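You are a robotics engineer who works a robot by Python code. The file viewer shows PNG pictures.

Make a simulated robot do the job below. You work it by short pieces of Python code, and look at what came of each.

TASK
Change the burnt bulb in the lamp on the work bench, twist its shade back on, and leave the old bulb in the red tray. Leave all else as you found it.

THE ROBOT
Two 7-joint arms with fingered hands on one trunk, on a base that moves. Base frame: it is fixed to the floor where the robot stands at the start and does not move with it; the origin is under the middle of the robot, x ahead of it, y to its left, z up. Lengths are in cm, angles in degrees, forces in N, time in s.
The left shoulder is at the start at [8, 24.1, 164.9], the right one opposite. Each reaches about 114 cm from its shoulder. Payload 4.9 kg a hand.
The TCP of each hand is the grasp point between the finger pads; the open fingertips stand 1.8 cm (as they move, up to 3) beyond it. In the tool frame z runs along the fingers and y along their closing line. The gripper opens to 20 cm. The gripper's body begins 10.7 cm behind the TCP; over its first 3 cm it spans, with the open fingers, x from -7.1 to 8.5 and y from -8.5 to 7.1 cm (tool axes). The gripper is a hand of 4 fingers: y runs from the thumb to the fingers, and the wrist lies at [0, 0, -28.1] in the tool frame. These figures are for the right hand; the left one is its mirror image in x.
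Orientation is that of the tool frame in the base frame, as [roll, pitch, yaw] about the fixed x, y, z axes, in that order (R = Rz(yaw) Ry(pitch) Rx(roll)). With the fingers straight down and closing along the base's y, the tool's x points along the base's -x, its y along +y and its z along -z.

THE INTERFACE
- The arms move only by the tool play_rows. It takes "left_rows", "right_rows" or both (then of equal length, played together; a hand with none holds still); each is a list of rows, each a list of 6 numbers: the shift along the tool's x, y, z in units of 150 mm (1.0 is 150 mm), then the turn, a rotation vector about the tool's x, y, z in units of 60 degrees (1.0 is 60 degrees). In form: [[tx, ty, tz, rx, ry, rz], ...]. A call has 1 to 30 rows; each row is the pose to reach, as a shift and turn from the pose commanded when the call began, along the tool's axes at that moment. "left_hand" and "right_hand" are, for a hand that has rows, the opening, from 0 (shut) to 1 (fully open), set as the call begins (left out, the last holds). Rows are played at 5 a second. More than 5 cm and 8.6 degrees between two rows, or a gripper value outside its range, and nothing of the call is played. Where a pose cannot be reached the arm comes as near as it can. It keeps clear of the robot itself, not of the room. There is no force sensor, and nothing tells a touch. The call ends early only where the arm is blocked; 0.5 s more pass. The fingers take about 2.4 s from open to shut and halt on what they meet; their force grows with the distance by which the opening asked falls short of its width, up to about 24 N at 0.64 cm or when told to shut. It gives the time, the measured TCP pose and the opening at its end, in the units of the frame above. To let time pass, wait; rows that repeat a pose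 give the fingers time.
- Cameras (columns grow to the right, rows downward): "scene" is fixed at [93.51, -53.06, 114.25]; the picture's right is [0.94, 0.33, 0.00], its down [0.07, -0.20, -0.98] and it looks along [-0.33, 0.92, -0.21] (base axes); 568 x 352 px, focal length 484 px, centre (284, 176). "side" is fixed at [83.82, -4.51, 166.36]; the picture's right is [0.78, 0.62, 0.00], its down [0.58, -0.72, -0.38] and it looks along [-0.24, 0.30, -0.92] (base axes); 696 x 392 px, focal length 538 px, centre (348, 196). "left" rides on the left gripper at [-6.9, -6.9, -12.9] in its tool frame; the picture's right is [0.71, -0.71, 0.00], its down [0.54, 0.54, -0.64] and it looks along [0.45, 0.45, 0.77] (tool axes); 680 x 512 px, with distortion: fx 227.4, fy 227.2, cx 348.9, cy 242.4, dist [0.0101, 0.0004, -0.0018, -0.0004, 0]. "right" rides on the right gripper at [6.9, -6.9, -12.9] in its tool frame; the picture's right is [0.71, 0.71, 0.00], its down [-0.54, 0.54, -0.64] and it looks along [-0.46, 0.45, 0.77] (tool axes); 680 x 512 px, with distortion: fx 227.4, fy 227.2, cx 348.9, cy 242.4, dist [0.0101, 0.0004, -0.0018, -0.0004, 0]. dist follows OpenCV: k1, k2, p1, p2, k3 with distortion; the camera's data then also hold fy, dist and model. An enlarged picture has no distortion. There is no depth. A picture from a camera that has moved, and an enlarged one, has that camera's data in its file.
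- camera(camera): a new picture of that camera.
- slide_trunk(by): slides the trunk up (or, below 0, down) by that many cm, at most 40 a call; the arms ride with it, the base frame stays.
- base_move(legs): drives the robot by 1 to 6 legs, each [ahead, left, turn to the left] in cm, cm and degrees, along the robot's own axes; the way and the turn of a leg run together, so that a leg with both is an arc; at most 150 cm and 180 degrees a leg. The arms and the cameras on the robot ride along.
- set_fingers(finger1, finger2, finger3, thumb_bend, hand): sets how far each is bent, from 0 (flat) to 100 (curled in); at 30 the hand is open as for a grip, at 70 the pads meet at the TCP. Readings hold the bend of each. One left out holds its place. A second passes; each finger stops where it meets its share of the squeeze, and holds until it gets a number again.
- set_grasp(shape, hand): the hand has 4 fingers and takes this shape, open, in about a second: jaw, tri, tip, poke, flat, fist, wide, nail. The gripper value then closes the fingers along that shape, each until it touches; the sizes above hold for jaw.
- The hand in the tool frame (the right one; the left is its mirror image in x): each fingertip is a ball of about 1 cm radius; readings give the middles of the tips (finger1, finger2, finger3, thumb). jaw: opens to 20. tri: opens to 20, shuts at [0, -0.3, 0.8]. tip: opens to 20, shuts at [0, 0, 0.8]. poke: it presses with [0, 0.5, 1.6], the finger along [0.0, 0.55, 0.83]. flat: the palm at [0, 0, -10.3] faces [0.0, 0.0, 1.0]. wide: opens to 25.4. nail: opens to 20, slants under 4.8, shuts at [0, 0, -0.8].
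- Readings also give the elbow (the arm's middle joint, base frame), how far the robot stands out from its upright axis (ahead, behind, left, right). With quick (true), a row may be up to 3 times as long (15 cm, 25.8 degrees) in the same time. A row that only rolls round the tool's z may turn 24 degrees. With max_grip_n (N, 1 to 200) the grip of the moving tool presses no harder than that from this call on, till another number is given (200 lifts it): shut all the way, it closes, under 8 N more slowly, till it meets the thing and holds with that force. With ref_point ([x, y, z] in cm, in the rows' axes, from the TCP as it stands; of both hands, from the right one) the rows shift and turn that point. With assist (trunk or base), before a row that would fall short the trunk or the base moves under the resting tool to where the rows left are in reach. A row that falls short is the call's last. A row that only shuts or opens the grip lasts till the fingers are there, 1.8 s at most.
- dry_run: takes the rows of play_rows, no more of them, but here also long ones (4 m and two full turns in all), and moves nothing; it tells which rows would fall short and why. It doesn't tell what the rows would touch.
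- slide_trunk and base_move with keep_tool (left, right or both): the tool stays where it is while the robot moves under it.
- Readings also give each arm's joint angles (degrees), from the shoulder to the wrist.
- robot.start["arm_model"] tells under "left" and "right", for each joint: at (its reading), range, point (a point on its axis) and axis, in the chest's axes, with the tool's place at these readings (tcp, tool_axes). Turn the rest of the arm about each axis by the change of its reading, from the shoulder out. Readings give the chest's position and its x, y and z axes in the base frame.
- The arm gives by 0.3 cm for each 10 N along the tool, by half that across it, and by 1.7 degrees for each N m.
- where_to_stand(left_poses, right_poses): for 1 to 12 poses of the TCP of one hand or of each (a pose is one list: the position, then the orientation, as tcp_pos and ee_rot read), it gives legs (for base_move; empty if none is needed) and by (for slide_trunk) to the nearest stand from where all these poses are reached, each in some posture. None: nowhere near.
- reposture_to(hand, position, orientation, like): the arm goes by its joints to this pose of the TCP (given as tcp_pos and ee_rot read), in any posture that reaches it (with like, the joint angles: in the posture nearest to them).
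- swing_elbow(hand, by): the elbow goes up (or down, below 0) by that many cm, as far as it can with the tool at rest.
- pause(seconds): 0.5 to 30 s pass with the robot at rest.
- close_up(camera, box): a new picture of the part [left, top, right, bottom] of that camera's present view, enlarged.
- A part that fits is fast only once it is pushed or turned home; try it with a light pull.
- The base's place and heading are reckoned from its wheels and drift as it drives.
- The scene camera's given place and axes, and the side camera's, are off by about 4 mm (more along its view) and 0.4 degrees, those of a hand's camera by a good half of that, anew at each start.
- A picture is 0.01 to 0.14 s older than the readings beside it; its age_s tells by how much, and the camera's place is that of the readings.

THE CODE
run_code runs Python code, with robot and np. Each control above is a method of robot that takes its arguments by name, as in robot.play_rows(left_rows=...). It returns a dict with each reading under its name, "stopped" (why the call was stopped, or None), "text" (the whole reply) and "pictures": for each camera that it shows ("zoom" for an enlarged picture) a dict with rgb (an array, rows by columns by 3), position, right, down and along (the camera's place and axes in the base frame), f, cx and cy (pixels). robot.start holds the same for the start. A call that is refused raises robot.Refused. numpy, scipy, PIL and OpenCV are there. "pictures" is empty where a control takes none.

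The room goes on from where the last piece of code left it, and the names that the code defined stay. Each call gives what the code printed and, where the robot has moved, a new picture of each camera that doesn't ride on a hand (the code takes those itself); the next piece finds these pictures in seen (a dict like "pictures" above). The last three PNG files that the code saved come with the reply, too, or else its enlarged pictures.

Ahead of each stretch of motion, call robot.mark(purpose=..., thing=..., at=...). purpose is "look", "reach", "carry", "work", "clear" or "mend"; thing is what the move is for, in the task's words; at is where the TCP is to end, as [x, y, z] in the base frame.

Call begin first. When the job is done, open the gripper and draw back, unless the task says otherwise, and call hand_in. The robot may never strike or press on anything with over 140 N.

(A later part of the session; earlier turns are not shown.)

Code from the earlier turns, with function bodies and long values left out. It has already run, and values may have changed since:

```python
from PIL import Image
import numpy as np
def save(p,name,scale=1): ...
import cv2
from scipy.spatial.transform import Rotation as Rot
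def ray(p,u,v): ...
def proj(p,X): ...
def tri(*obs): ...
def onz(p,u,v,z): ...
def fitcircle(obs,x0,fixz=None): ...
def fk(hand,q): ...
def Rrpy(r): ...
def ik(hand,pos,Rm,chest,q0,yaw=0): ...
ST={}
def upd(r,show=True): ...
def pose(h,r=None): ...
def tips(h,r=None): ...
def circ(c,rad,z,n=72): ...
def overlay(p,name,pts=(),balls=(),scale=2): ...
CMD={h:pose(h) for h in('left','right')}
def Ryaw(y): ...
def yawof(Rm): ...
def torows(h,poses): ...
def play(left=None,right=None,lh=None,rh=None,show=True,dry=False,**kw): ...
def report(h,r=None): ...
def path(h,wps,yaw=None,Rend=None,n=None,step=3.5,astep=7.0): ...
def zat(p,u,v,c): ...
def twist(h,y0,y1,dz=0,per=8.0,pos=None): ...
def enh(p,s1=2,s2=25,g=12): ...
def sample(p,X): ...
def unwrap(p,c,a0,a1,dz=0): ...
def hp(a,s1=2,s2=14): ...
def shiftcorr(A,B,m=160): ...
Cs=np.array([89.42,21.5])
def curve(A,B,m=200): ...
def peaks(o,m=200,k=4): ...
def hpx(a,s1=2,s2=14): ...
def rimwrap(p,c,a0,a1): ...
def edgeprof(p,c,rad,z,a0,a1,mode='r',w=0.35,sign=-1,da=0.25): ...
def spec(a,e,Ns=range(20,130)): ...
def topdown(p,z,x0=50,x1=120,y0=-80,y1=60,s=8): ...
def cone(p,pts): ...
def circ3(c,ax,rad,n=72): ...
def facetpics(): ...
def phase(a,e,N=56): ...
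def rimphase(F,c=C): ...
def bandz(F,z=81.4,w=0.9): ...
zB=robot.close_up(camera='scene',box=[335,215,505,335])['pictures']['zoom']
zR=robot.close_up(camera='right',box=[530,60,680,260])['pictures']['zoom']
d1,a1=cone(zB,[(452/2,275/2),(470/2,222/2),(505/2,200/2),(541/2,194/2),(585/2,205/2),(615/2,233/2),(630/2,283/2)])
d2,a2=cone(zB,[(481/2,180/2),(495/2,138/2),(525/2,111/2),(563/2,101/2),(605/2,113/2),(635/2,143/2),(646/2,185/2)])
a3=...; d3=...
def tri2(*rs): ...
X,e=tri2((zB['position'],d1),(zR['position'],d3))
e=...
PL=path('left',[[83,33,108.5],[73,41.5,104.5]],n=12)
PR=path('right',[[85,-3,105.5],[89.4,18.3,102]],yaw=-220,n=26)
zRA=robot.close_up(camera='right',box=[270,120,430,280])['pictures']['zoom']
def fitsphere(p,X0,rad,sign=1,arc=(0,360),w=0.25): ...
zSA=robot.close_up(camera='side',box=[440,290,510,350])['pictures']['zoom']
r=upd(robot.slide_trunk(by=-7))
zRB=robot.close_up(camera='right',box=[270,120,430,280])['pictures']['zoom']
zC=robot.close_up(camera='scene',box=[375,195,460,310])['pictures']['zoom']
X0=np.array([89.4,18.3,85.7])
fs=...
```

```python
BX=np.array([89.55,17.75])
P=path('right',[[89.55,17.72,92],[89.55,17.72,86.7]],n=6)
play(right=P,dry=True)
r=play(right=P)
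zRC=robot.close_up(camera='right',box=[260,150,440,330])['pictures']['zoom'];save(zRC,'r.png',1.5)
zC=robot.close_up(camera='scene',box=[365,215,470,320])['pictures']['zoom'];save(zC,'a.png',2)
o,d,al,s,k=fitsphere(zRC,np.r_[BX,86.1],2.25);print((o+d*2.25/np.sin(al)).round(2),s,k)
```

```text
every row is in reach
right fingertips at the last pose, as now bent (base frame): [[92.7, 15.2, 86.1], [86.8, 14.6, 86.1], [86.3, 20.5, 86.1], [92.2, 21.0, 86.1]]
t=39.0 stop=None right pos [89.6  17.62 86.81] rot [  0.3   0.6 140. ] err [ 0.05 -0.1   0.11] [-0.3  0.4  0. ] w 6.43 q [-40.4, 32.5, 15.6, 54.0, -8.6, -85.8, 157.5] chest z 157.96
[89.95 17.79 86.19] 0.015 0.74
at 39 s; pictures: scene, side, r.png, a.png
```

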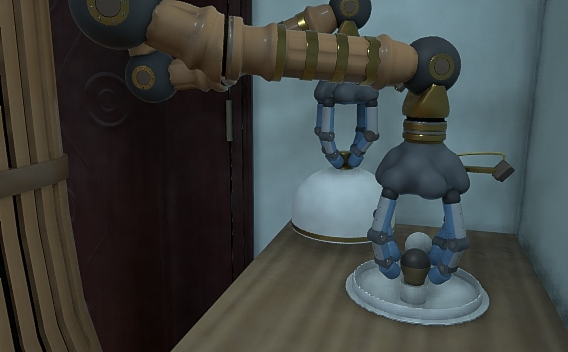

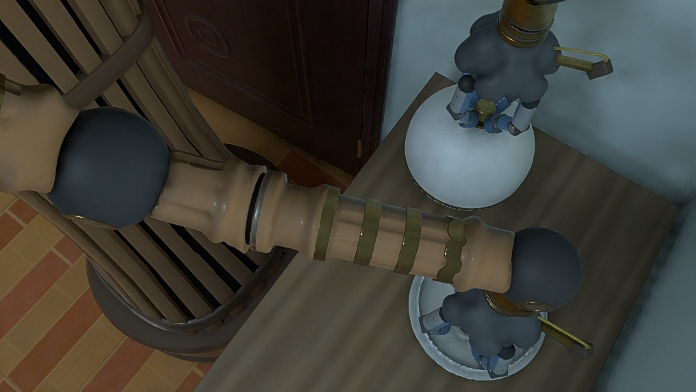

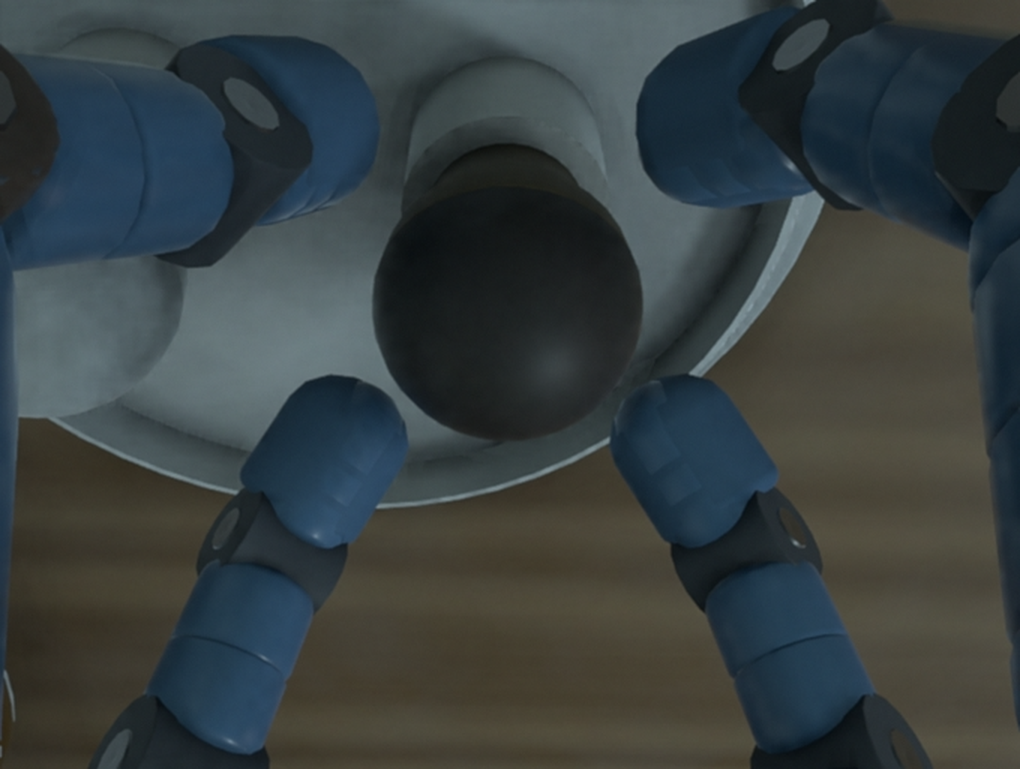

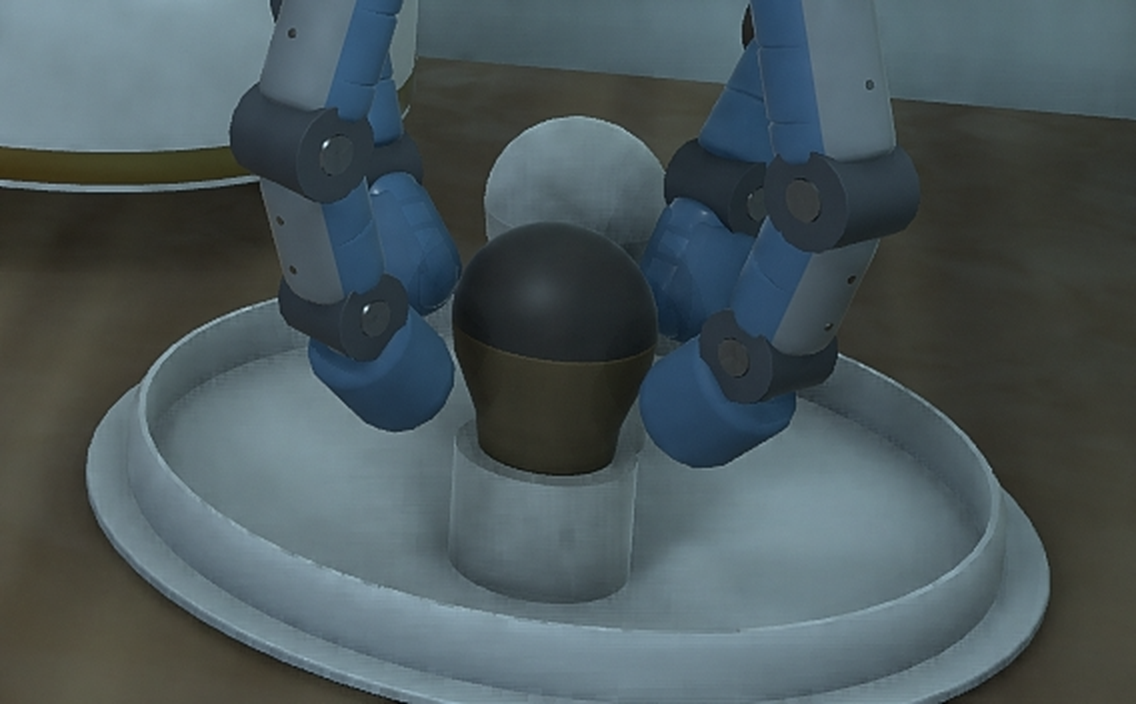

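```python
def basepics(): return robot.close_up(camera='scene',box=[340,245,495,335])['pictures']['zoom']
def basestate(p):
    a,e=edgeprof(p,Cs,11.07,79.9,-140,-35,'z',0.45,1);o=[round(float(e.mean()),3),np.polyfit(a+87,e,1).round(4),phase(a,e)]
    for X,sg,arc in (([89.45,24.9,86],-1,(35,170)),):
        f=fitsphere(p,np.array(X),2.25,sg,arc=arc,w=0.3);o.append((f[0]+f[1]*(24.9-f[0][1])/f[1][1]).round(2))
    return o
b0=basepics();print(basestate(b0))
robot.mark(purpose='reach',thing='burnt bulb',at=[89.72,17.75,86.9])
r=play(right=[(np.array([89.72,17.75,86.85]),Ryaw(-220))]*3,rh=0.0,max_grip_n=18)
print(r['right_fingertips'],r['right_bend'],r['left_width'])
g0=robot.close_up(camera='right',box=[260,150,440,330])['pictures']['zoom'];save(g0,'r.png',1.5)
b1=basepics();print(basestate(b1));save(b1,'a.png',2)
```

```text
[-0.022, array([-0.0006, -0.0224]), (0.0039, 3.15), array([89.45, 24.9 , 85.96])]
t=40.0 stop=None right pos [89.62 17.81 86.99] rot [  0.2   0.5 139.9] err [-0.1   0.06  0.14] [-0.3  0.3 -0.1] w 3.94 q [-40.2, 32.8, 15.6, 53.8, -8.6, -85.8, 157.5] chest z 157.97
[[2.93, -0.04, 0.91], [-0.02, 3.16, 0.89], [-3.15, 0.01, 0.99], [0.11, -3.05, 0.78]] [62.0, 61.0, 61.0, 62.0] 2.26
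[-0.022, array([-0.0006, -0.0224]), (0.0039, 3.13), array([89.46, 24.9 , 85.92])]
at 40 s; pictures: scene, side, r.png, a.png
```

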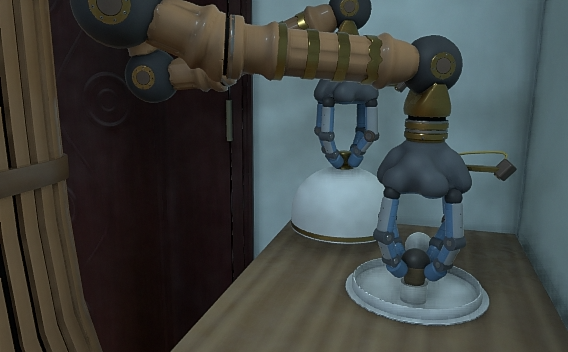

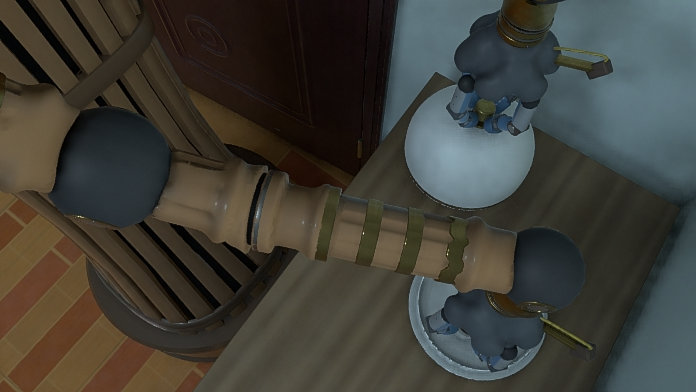

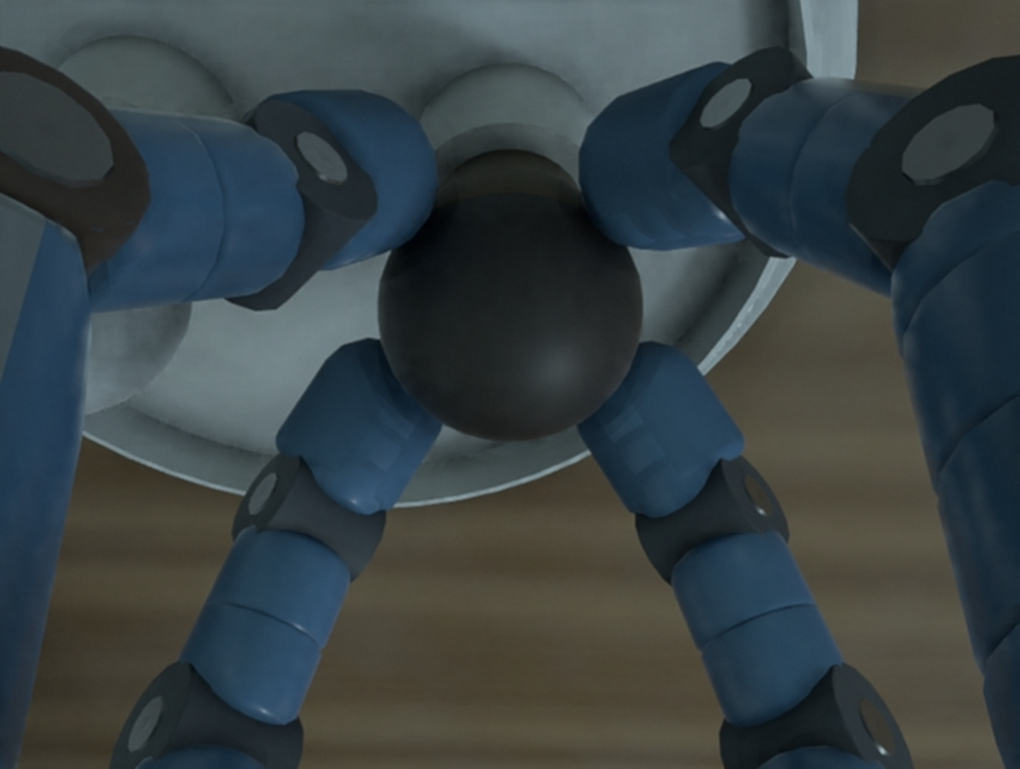

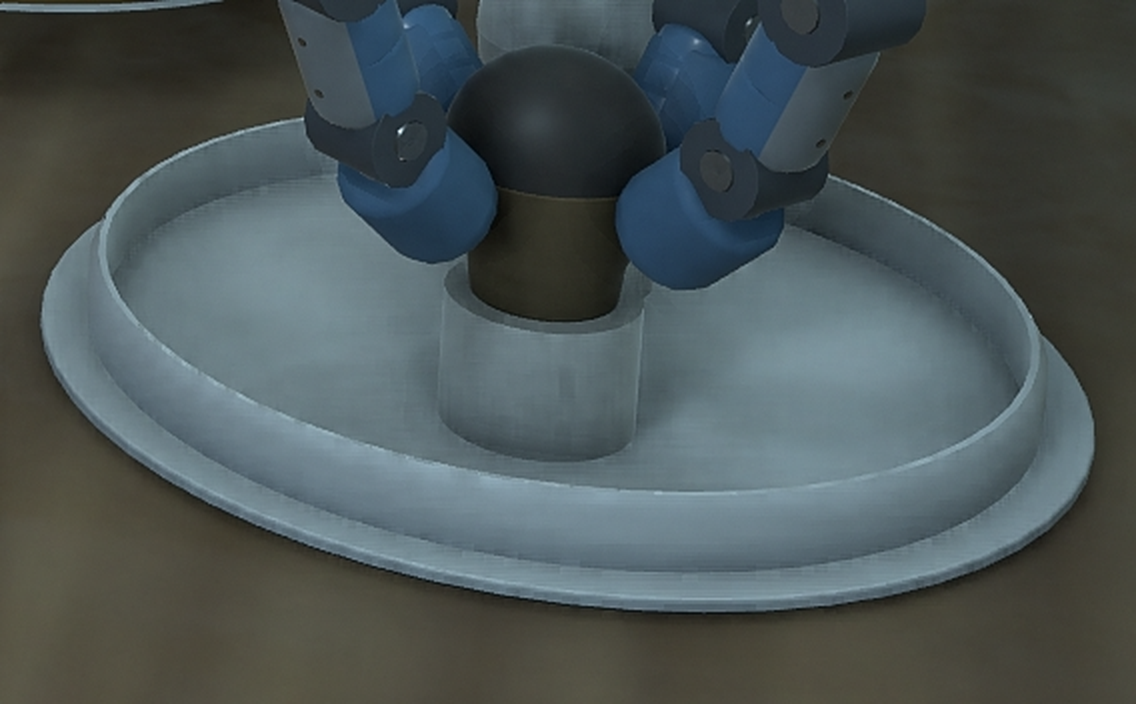

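```python
def bulbz(p,y=17.75):
    f=fitsphere(p,np.array([89.45,17.75,BZ[0]]),2.25,1,arc=(55,125),w=0.3);return f
def seamz(p,z0,x0=89.45,y0=17.6,a0=-110,a1=-65,w=0.8,sign=-1):
    a,e=edgeprof(p,[x0,y0],2.25,z0,a0,a1,'z',w,sign,da=1.0);return round(float(z0+np.median(e)),3)
print('seam',seamz(b1,85.9))
robot.mark(purpose='work',thing='burnt bulb',at=[89.68,17.78,86.5])
p0=np.array([89.68,17.78,86.42])
r=play(right=[(p0,Ryaw(-220))]+twist('right',-220,-180,per=8,pos=p0))
print(r['right_fingertips'],r['right_bend'])
g1=robot.close_up(camera='right',box=[240,130,460,330])['pictures']['zoom'];save(g1,'r.png',1.5)
b2=basepics();print(basestate(b2),seamz(b2,85.9));save(b2,'a.png',2)
```

```text
seam 85.975
t=41.7 stop=None right pos [89.61 17.81 86.89] rot [  0.2  -0.  179.7] err [-0.07  0.03  0.47] [ 0.   0.1 -0.3] w 3.93 q [-36.7, 32.3, 8.6, 53.7, -4.5, -85.8, 119.7] chest z 158.0
[[2.8, -0.01, 0.81], [0.01, 3.04, 0.85], [-2.94, -0.03, 0.82], [0.01, -2.67, 0.7]] [63.0, 62.0, 62.0, 62.0]
[-0.022, array([-0.0006, -0.0226]), (0.0039, 3.12), array([89.43, 24.9 , 85.47])] 85.297
at 42 s; pictures: scene, side, r.png, a.png
```

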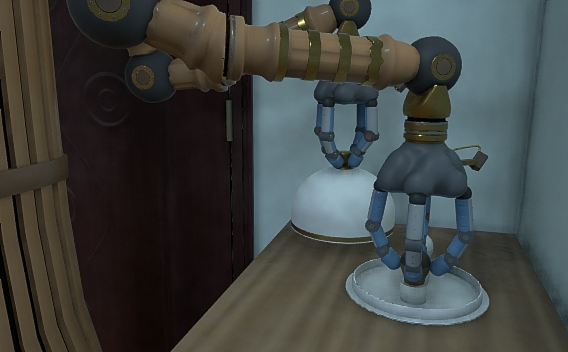

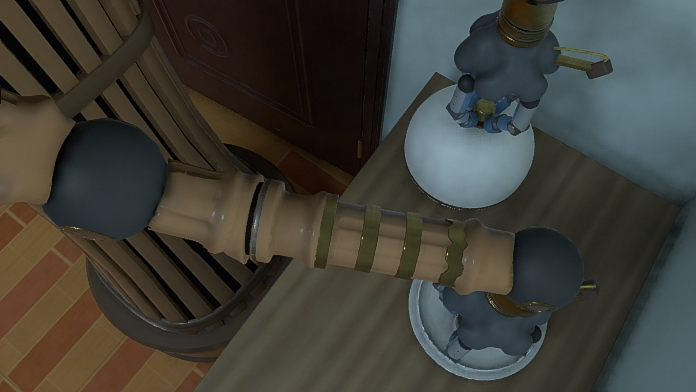

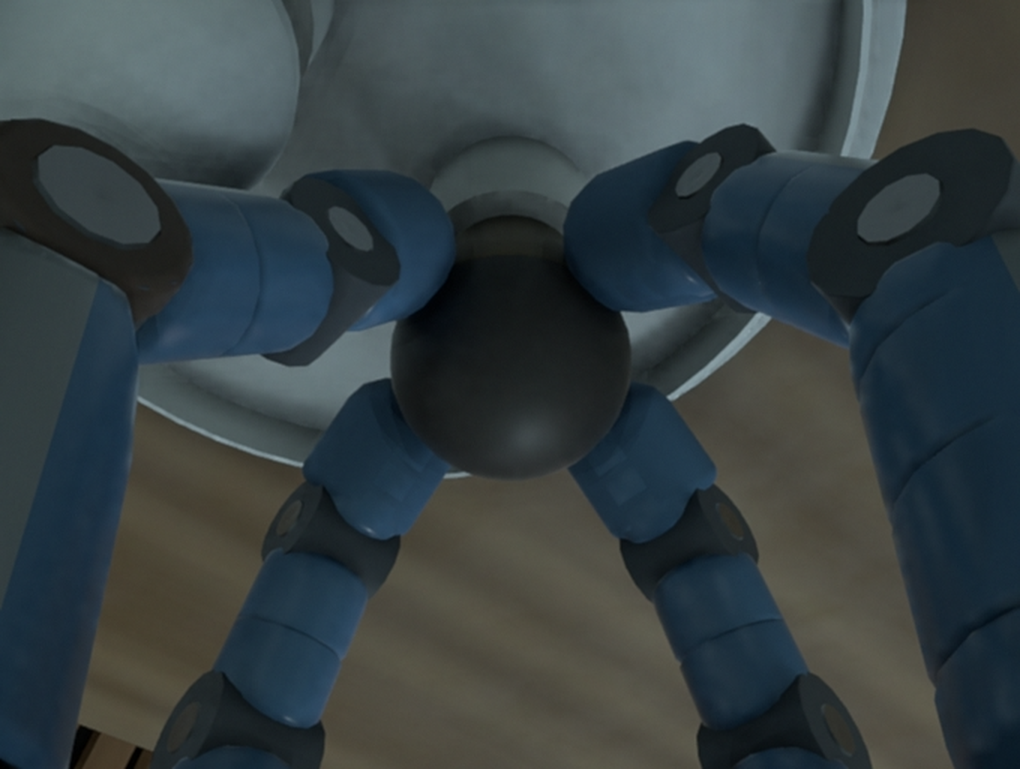

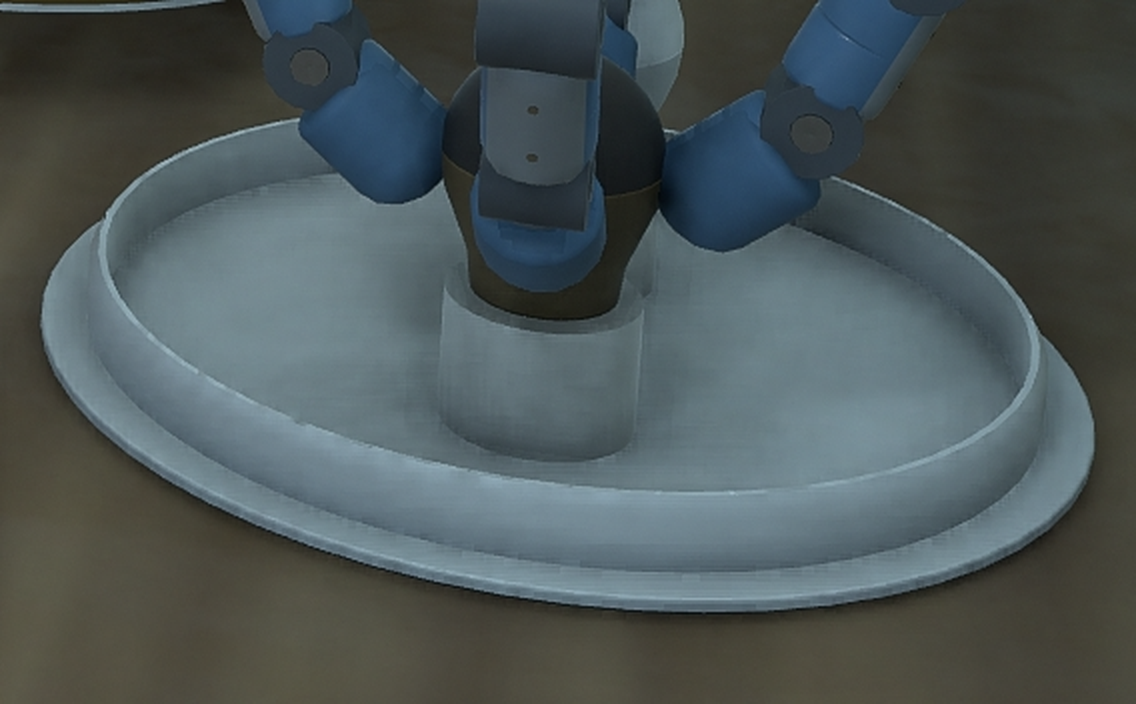

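```python
r=play(right=twist('right',-180,-135,per=11,pos=[89.68,17.78,86.5],dz=0.15))
print(r['right_fingertips'],r['right_bend'])
b3=basepics();print(basestate(b3),seamz(b3,85.9));save(b3,'a.png',2)
for p in (zRA,):
    f=fitsphere(p,np.array([89.7,24.9,86.1]),2.25,0,arc=(-60,200));print((f[0]+f[1]*2.25/np.sin(f[2])).round(2),(f[0]+f[1]*(86.03-f[0][2])/f[1][2]).round(2),f[3:])
```

```text
t=43.0 stop=None right pos [89.61 17.91 86.94] rot [  -0.5   -0.4 -134.9] err [-0.07  0.13  0.29] [-0.4  0.3  0.1] w 3.92 q [-32.6, 32.4, 0.4, 53.4, -0.5, -86.1, 76.9] chest z 158.0
[[2.71, -0.06, 0.79], [-0.01, 2.92, 0.78], [-2.94, -0.03, 0.82], [0.05, -2.82, 0.69]] [63.0, 62.0, 62.0, 62.0]
[-0.023, array([-0.0012, -0.0233]), (0.0042, 3.63), array([89.45, 24.9 , 85.91])] 86.055
[89.82 25.3  86.14] [89.79 25.32 86.03] (0.009, 0.74)
at 43 s; pictures: scene, side, a.png
```

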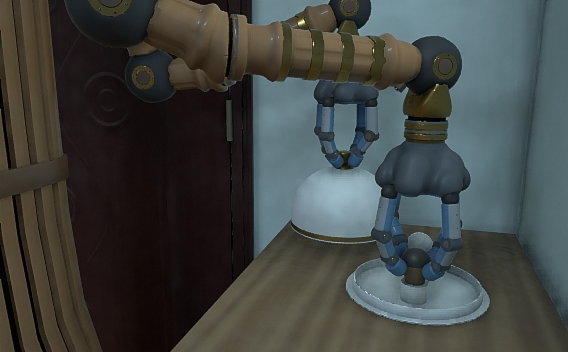

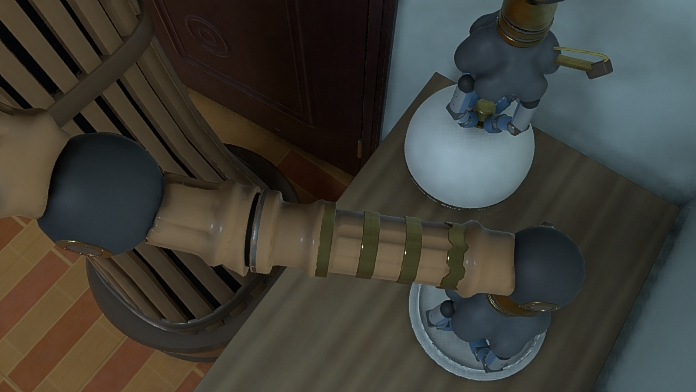

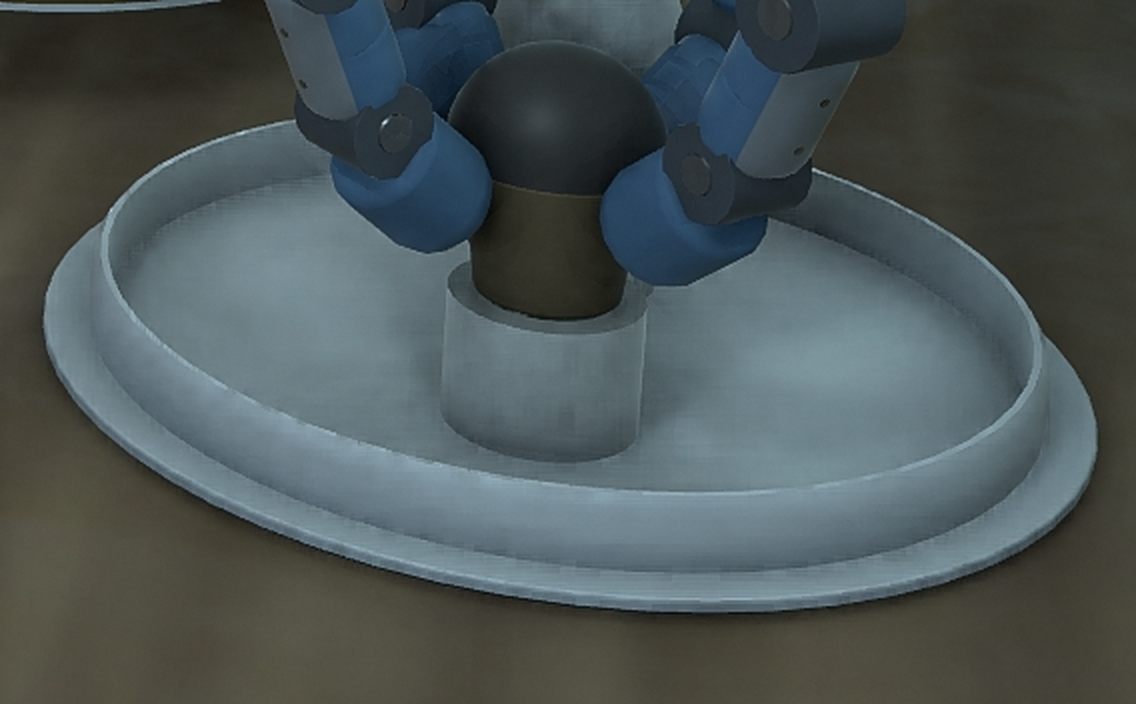

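```python
r=play(right=twist('right',-135,45,per=15,pos=[89.62,17.78,86.72],dz=0.22))
print(r['right_fingertips'],r['right_bend'])
b4=basepics();print(basestate(b4),seamz(b4,86.1));save(b4,'a.png',2)
```

```text
t=45.8 stop=None right pos [89.44 17.83 87.16] rot [ 0.  -0.1 45.1] err [-0.18  0.05  0.22] [ 0.1 -0.1  0.1] w 3.93 q [-16.2, 34.2, -32.1, 55.1, 17.4, -85.0, -93.3] chest z 157.98
[[2.81, 0.01, 0.86], [-0.03, 3.04, 0.84], [-2.94, -0.03, 0.82], [0.02, -2.76, 0.68]] [63.0, 62.0, 62.0, 62.0]
[0.099, array([-0.0004,  0.0989]), (0.0036, 3.15), array([89.42, 24.9 , 85.44])] 86.326
at 46 s; pictures: scene, side, a.png
```

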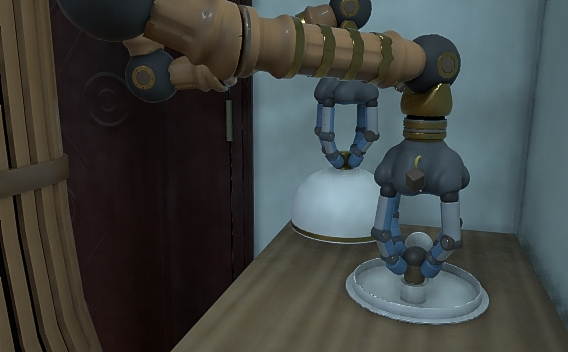

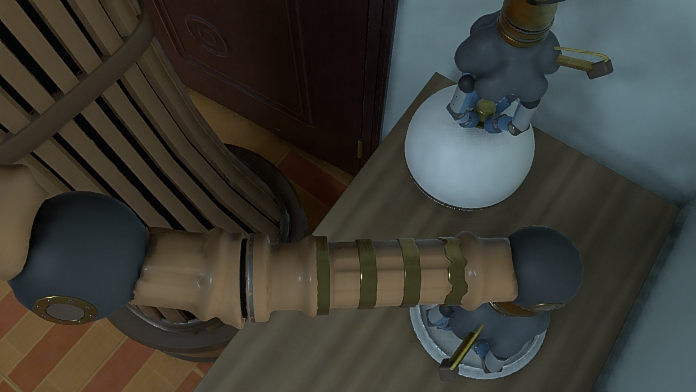

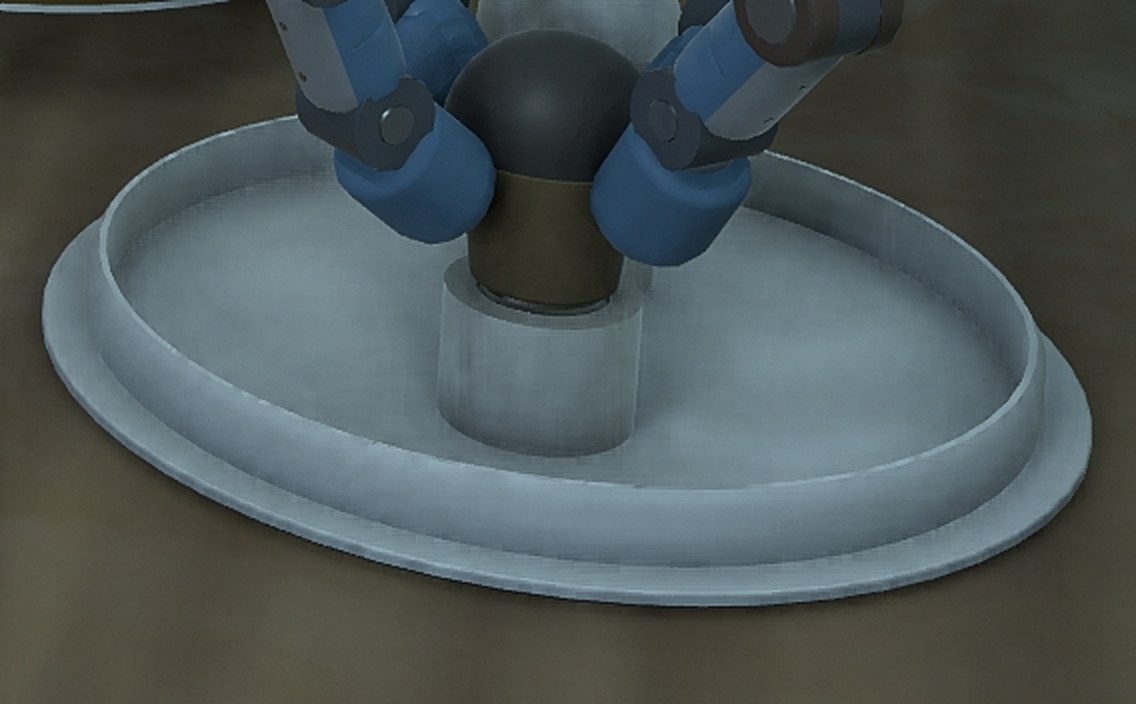

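```python
def sockpic(): return robot.close_up(camera='scene',box=[385,268,445,312])['pictures']['zoom']
s4=sockpic()
r=play(right=twist('right',45,117,per=15,pos=[89.6,17.75,86.92],dz=0.05))
print(r['right_fingertips'],r['right_bend'])
b5=basepics();print(basestate(b5));s5=sockpic()
Image.fromarray(np.clip(np.hstack([s4['rgb'],s5['rgb']])*1.4,0,255).astype(np.uint8)).resize((1700,527),Image.LANCZOS).save('a.png')
```

```text
t=47.1 stop=None right pos [89.56 17.87 87.2 ] rot [  0.2   0.4 117.3] err [-0.04  0.12  0.23] [-0.2  0.4  0.3] w 3.93 q [-10.5, 37.1, -45.5, 54.6, 25.8, -83.4, -161.2] chest z 157.98
[[2.81, 0.01, 0.86], [-0.03, 3.04, 0.84], [-2.94, -0.03, 0.82], [0.02, -2.76, 0.68]] [63.0, 62.0, 62.0, 62.0]
[0.047, array([0.0005, 0.0476]), (0.0038, 2.4), array([89.44, 24.9 , 85.87])]
at 47 s; pictures: scene, side, a.png
```

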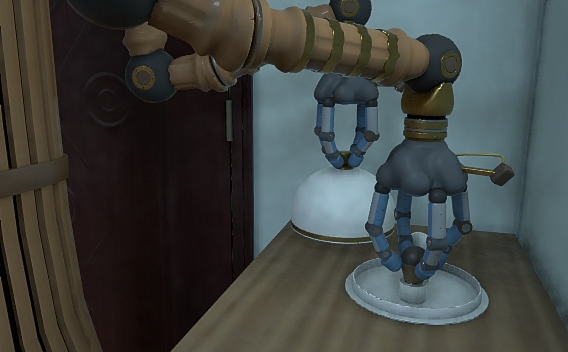

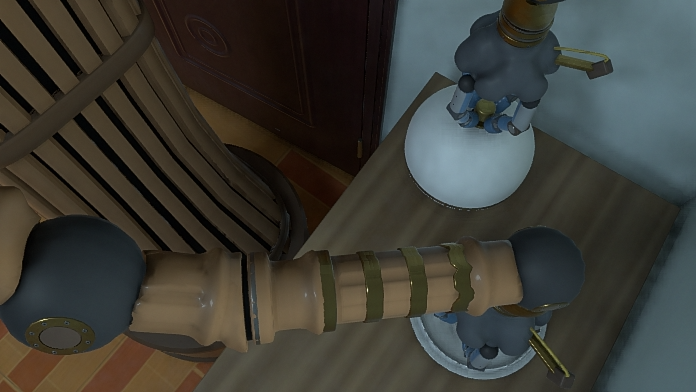

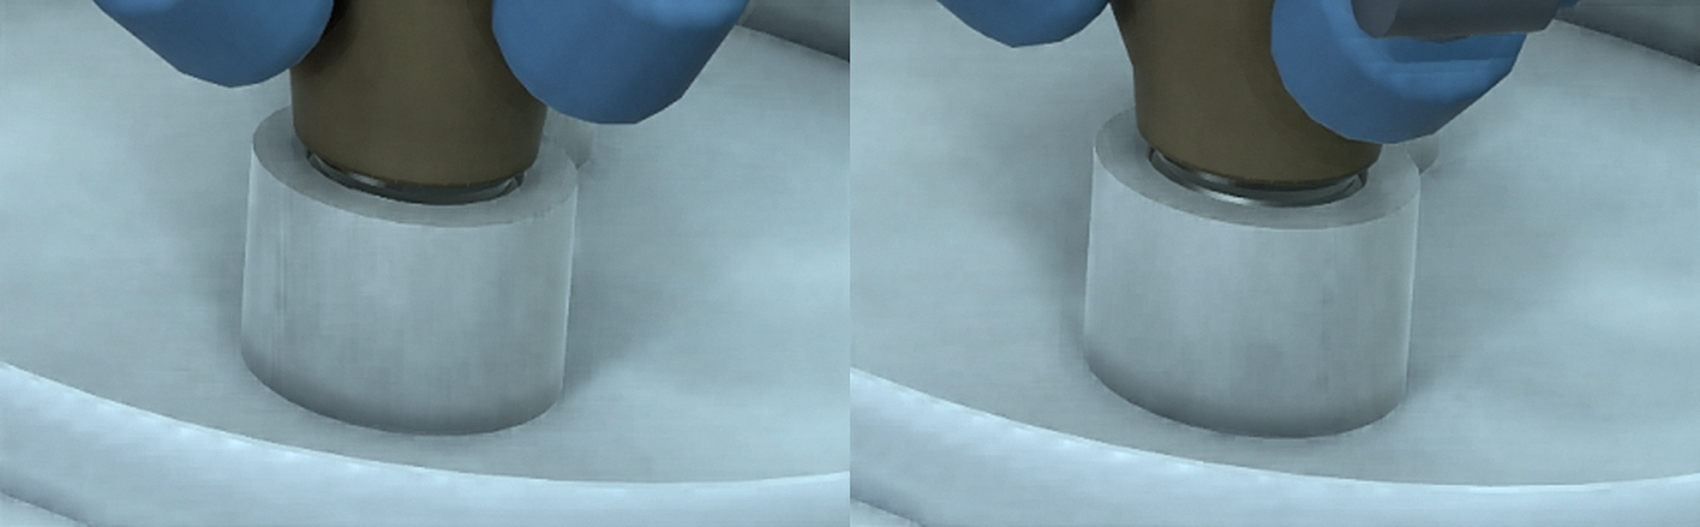

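```python
def torows(h,poses):
    p0,R0=CMD[h];rows=[];prev=np.zeros(3)
    for p,Rm in poses:
        v=Rot.from_matrix(R0.T@Rm).as_rotvec(degrees=True);n=np.linalg.norm(v)
        if n>1e-6:
            alt=v/n*(n-360)
            if np.linalg.norm(alt-prev)<np.linalg.norm(v-prev): v=alt
        prev=v
        rows.append([*map(float,R0.T@(np.array(p)-p0)/15.),*map(float,v/60.)])
    return rows
def rewind(y0,y1,xy,z0,z1,up=1.3):
    a=np.array([*xy,z0]);b=np.array([*xy,max(z0,z1)+up]);c=np.array([*xy,z1])
    return [(a,Ryaw(y0)),((a+b)/2,Ryaw(y0)),(b,Ryaw(y0))]+twist('right',y0,y1,per=22,pos=b)+[((b+c)/2,Ryaw(y1)),(c,Ryaw(y1))]
P=rewind(117,-225,[89.6,17.8],87.1,87.25)
play(right=P,dry=True)
robot.mark(purpose='work',thing='burnt bulb (new hold to unscrew further)',at=[89.6,17.8,87.3])
r=play(right=P,rh=0.27)
print(r['right_fingertips'])
g=robot.close_up(camera='right',box=[260,150,440,330])['pictures']['zoom'];save(g,'r.png',1.2)
o,d,al,s,k=fitsphere(g,np.r_[BX,86.4],2.25);print((o+d*2.25/np.sin(al)).round(2),s,k)
b6=basepics();print(basestate(b6),seamz(b6,86.2));save(b6,'a.png',1.6)
```

```text
every row is in reach
right fingertips at the last pose, as now bent (base frame): [[91.6, 15.9, 86.7], [87.5, 15.7, 86.7], [87.5, 19.9, 86.7], [91.5, 19.8, 86.8]]
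t=51.7 stop=None right pos [89.8  17.9  87.44] rot [5.000e-01 1.000e-01 1.351e+02] err [0.2  0.1  0.19] [0.1 0.4 0.1] w 5.27 q [-41.9, 32.8, 18.7, 54.7, -9.9, -86.3, 161.1] chest z 157.89
[[3.71, 0.05, 0.86], [-0.04, 3.7, 0.8], [-3.55, -0.02, 0.92], [-0.04, -3.7, 0.86]]
[89.86 17.55 86.7 ] 0.016 0.76
[-0.021, array([ 0.0003, -0.0211]), (0.0046, 2.57), array([89.43, 24.9 , 85.64])] 86.311
at 52 s; pictures: scene, side, r.png, a.png
```

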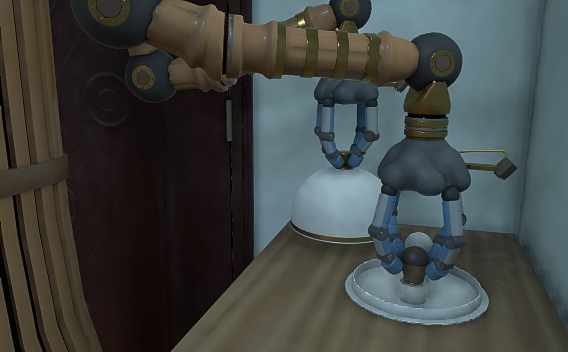

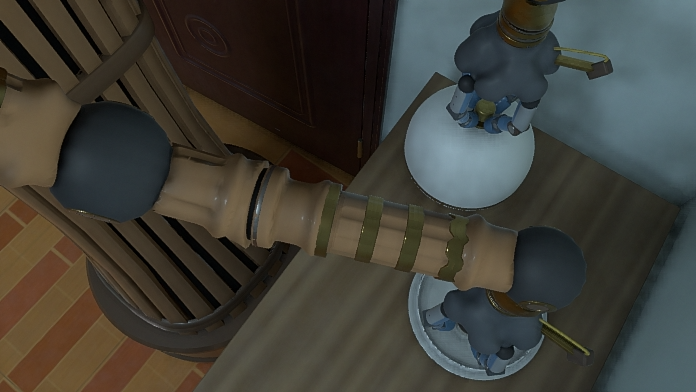

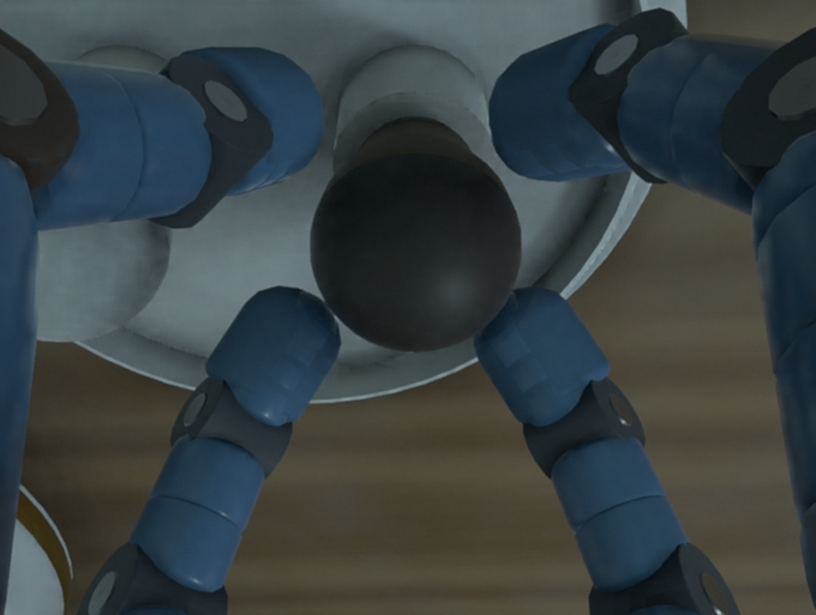

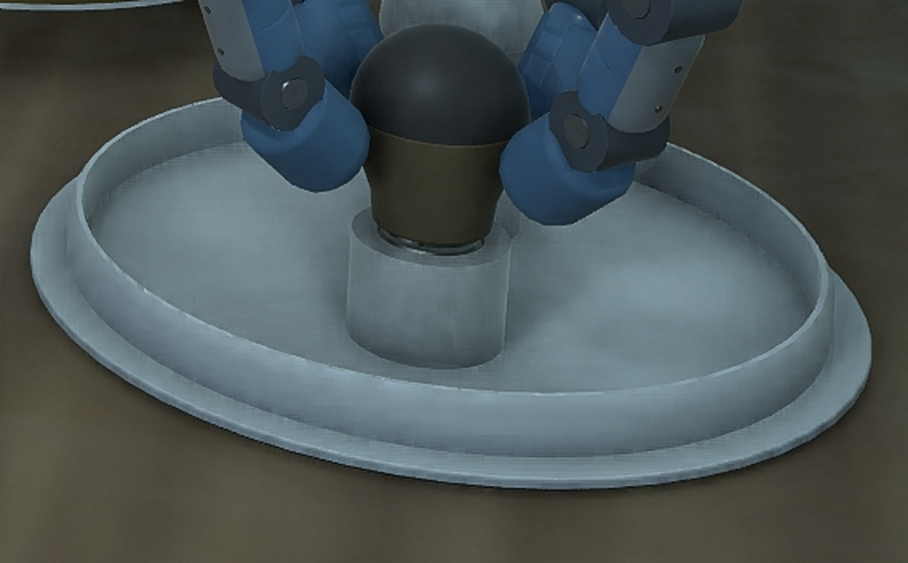

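```python
robot.mark(purpose='work',thing='burnt bulb',at=[89.55,17.68,87.4])
r=play(right=[(np.array([89.55,17.68,87.25]),Ryaw(-225))]*3,rh=0.0,max_grip_n=14)
r=play(right=twist('right',-225,-45,per=15,pos=[89.55,17.68,87.1],dz=0.18))
print(r['right_fingertips'])
b7=basepics();print(basestate(b7),seamz(b7,86.4));s7=sockpic()
Image.fromarray(np.clip(np.hstack([s5['rgb'],s7['rgb']])*1.4,0,255).astype(np.uint8)).resize((1700,527),Image.LANCZOS).save('a.png')
```

```text
t=52.7 stop=None right pos [89.59 17.65 87.35] rot [3.000e-01 1.000e-01 1.352e+02] err [ 0.04 -0.03  0.1 ] [-0.   0.3  0.2] w 3.85 q [-41.9, 32.6, 18.7, 55.2, -9.8, -86.6, 160.9] chest z 157.88
t=55.6 stop=None right pos [89.63 17.64 87.56] rot [ -0.3   0.1 -44.8] err [ 0.08 -0.04  0.28] [-0.2  0.2  0.2] w 3.94 q [-24.9, 32.1, -14.0, 55.6, 7.3, -87.0, -9.1] chest z 157.88
[[2.94, -0.02, 0.79], [-0.01, 2.92, 0.86], [-2.95, -0.1, 0.76], [0.0, -2.88, 0.69]]
[-0.038, array([-0.0004, -0.0378]), (0.0048, 3.06), array([89.44, 24.9 , 85.81])] 86.476
at 56 s; pictures: scene, side, a.png
```

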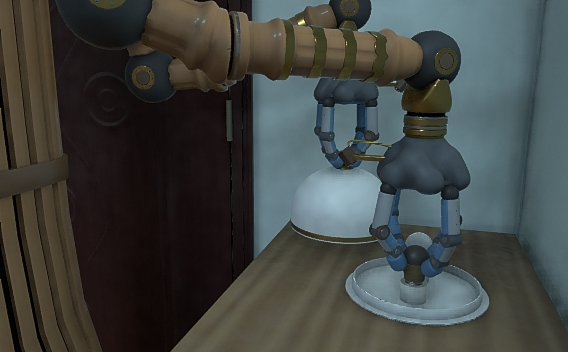

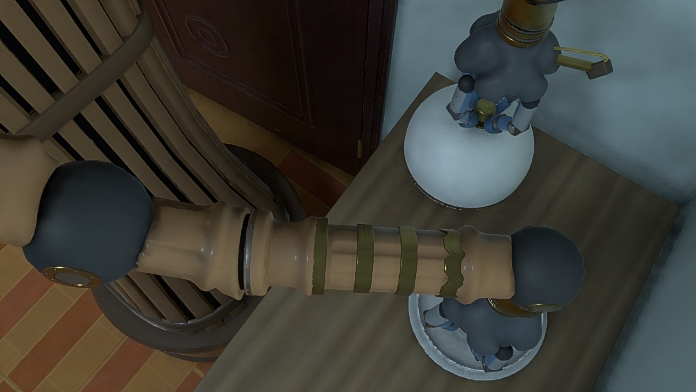

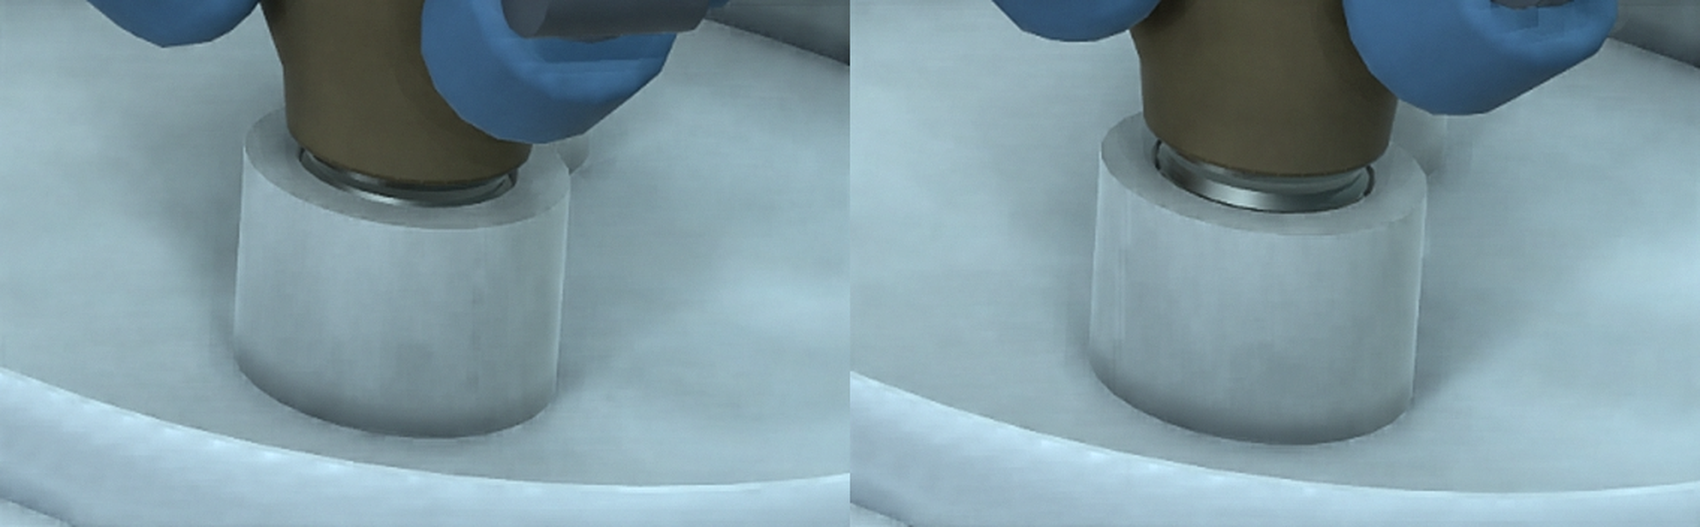

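```python
r=play(right=twist('right',-45,45,per=15,pos=[89.55,17.68,87.3],dz=0.08))
b8=basepics();print(basestate(b8),seamz(b8,86.5));s8=sockpic()
Image.fromarray(np.clip(np.hstack([s7['rgb'],s8['rgb']])*1.4,0,255).astype(np.uint8)).resize((1700,527),Image.LANCZOS).save('a.png')
```

```text
t=57.3 stop=None right pos [89.58 17.67 87.63] rot [-0.3  0.2 45. ] err [ 0.03 -0.01  0.25] [-0.4  0.1  0. ] w 3.94 q [-16.7, 33.9, -30.6, 55.9, 16.3, -86.1, -93.6] chest z 157.94
[-0.038, array([-0.0004, -0.0381]), (0.0046, 3.06), array([89.45, 24.9 , 85.96])] 86.572
at 57 s; pictures: scene, side, a.png
```

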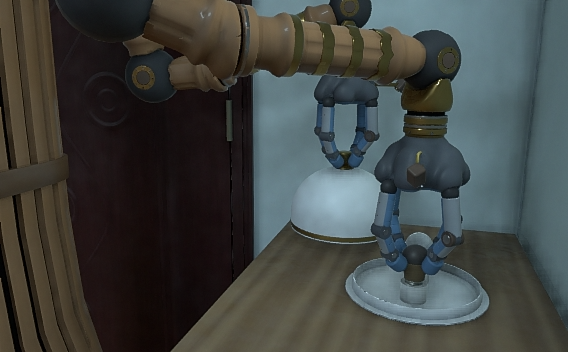

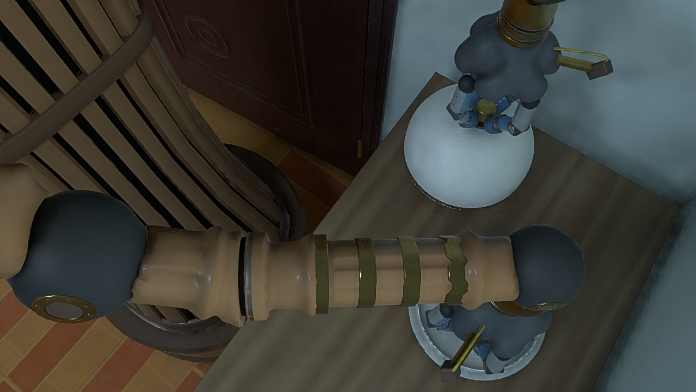

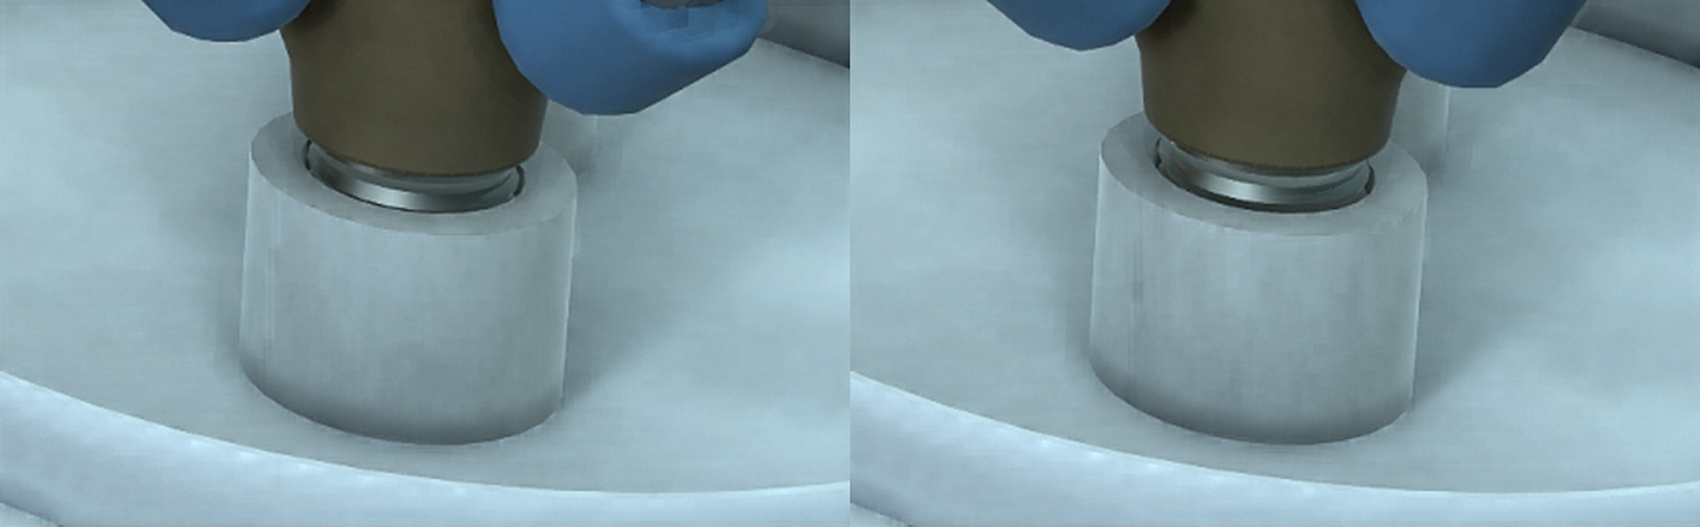

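```python
r=play(right=twist('right',45,120,per=15,pos=[89.55,17.68,87.4],dz=0.07))
b9=basepics();print(basestate(b9));s9=sockpic()
print([seamz(p,86.6,a0=-135,a1=-100,w=0.4) for p in (b7,b8,b9)])
Image.fromarray(np.clip(np.hstack([s8['rgb'],s9['rgb']])*1.4,0,255).astype(np.uint8)).resize((1700,527),Image.LANCZOS).save('a.png')
def neckz(p,z0):
    a,e=edgeprof(p,[89.42,17.6],1.5,z0,-115,-65,'z',0.35,-1,da=1.0);return round(float(z0+np.median(e)),3)
def prof(p):
    a=np.asarray(p['rgb']).astype(float);return a[:,270:300].mean(1)
for p in (s4,s5,s7,s8,s9):
    q=prof(p);br=q[:,0]-q[:,2];i=np.argmin(np.gradient(br)[90:135])+90;g=np.gradient(q.mean(1));j=np.argmax(g[128:150])+128;print(i,j,j-i)
```

```text
t=58.8 stop=None right pos [89.65 17.63 87.72] rot [ -0.3   0.  120. ] err [ 0.1  -0.05  0.25] [-0.1 -0.2  0. ] w 3.94 q [-10.2, 36.5, -44.9, 56.4, 24.6, -84.4, -163.8] chest z 157.94
[-0.038, array([-0.0004, -0.0382]), (0.0046, 3.0), array([89.45, 24.9 , 85.63])]
[86.505, 86.56, 86.632]
124 136 12
123 138 15
118 142 24
113 142 29
109 138 29
at 59 s; pictures: scene, side, a.png
```

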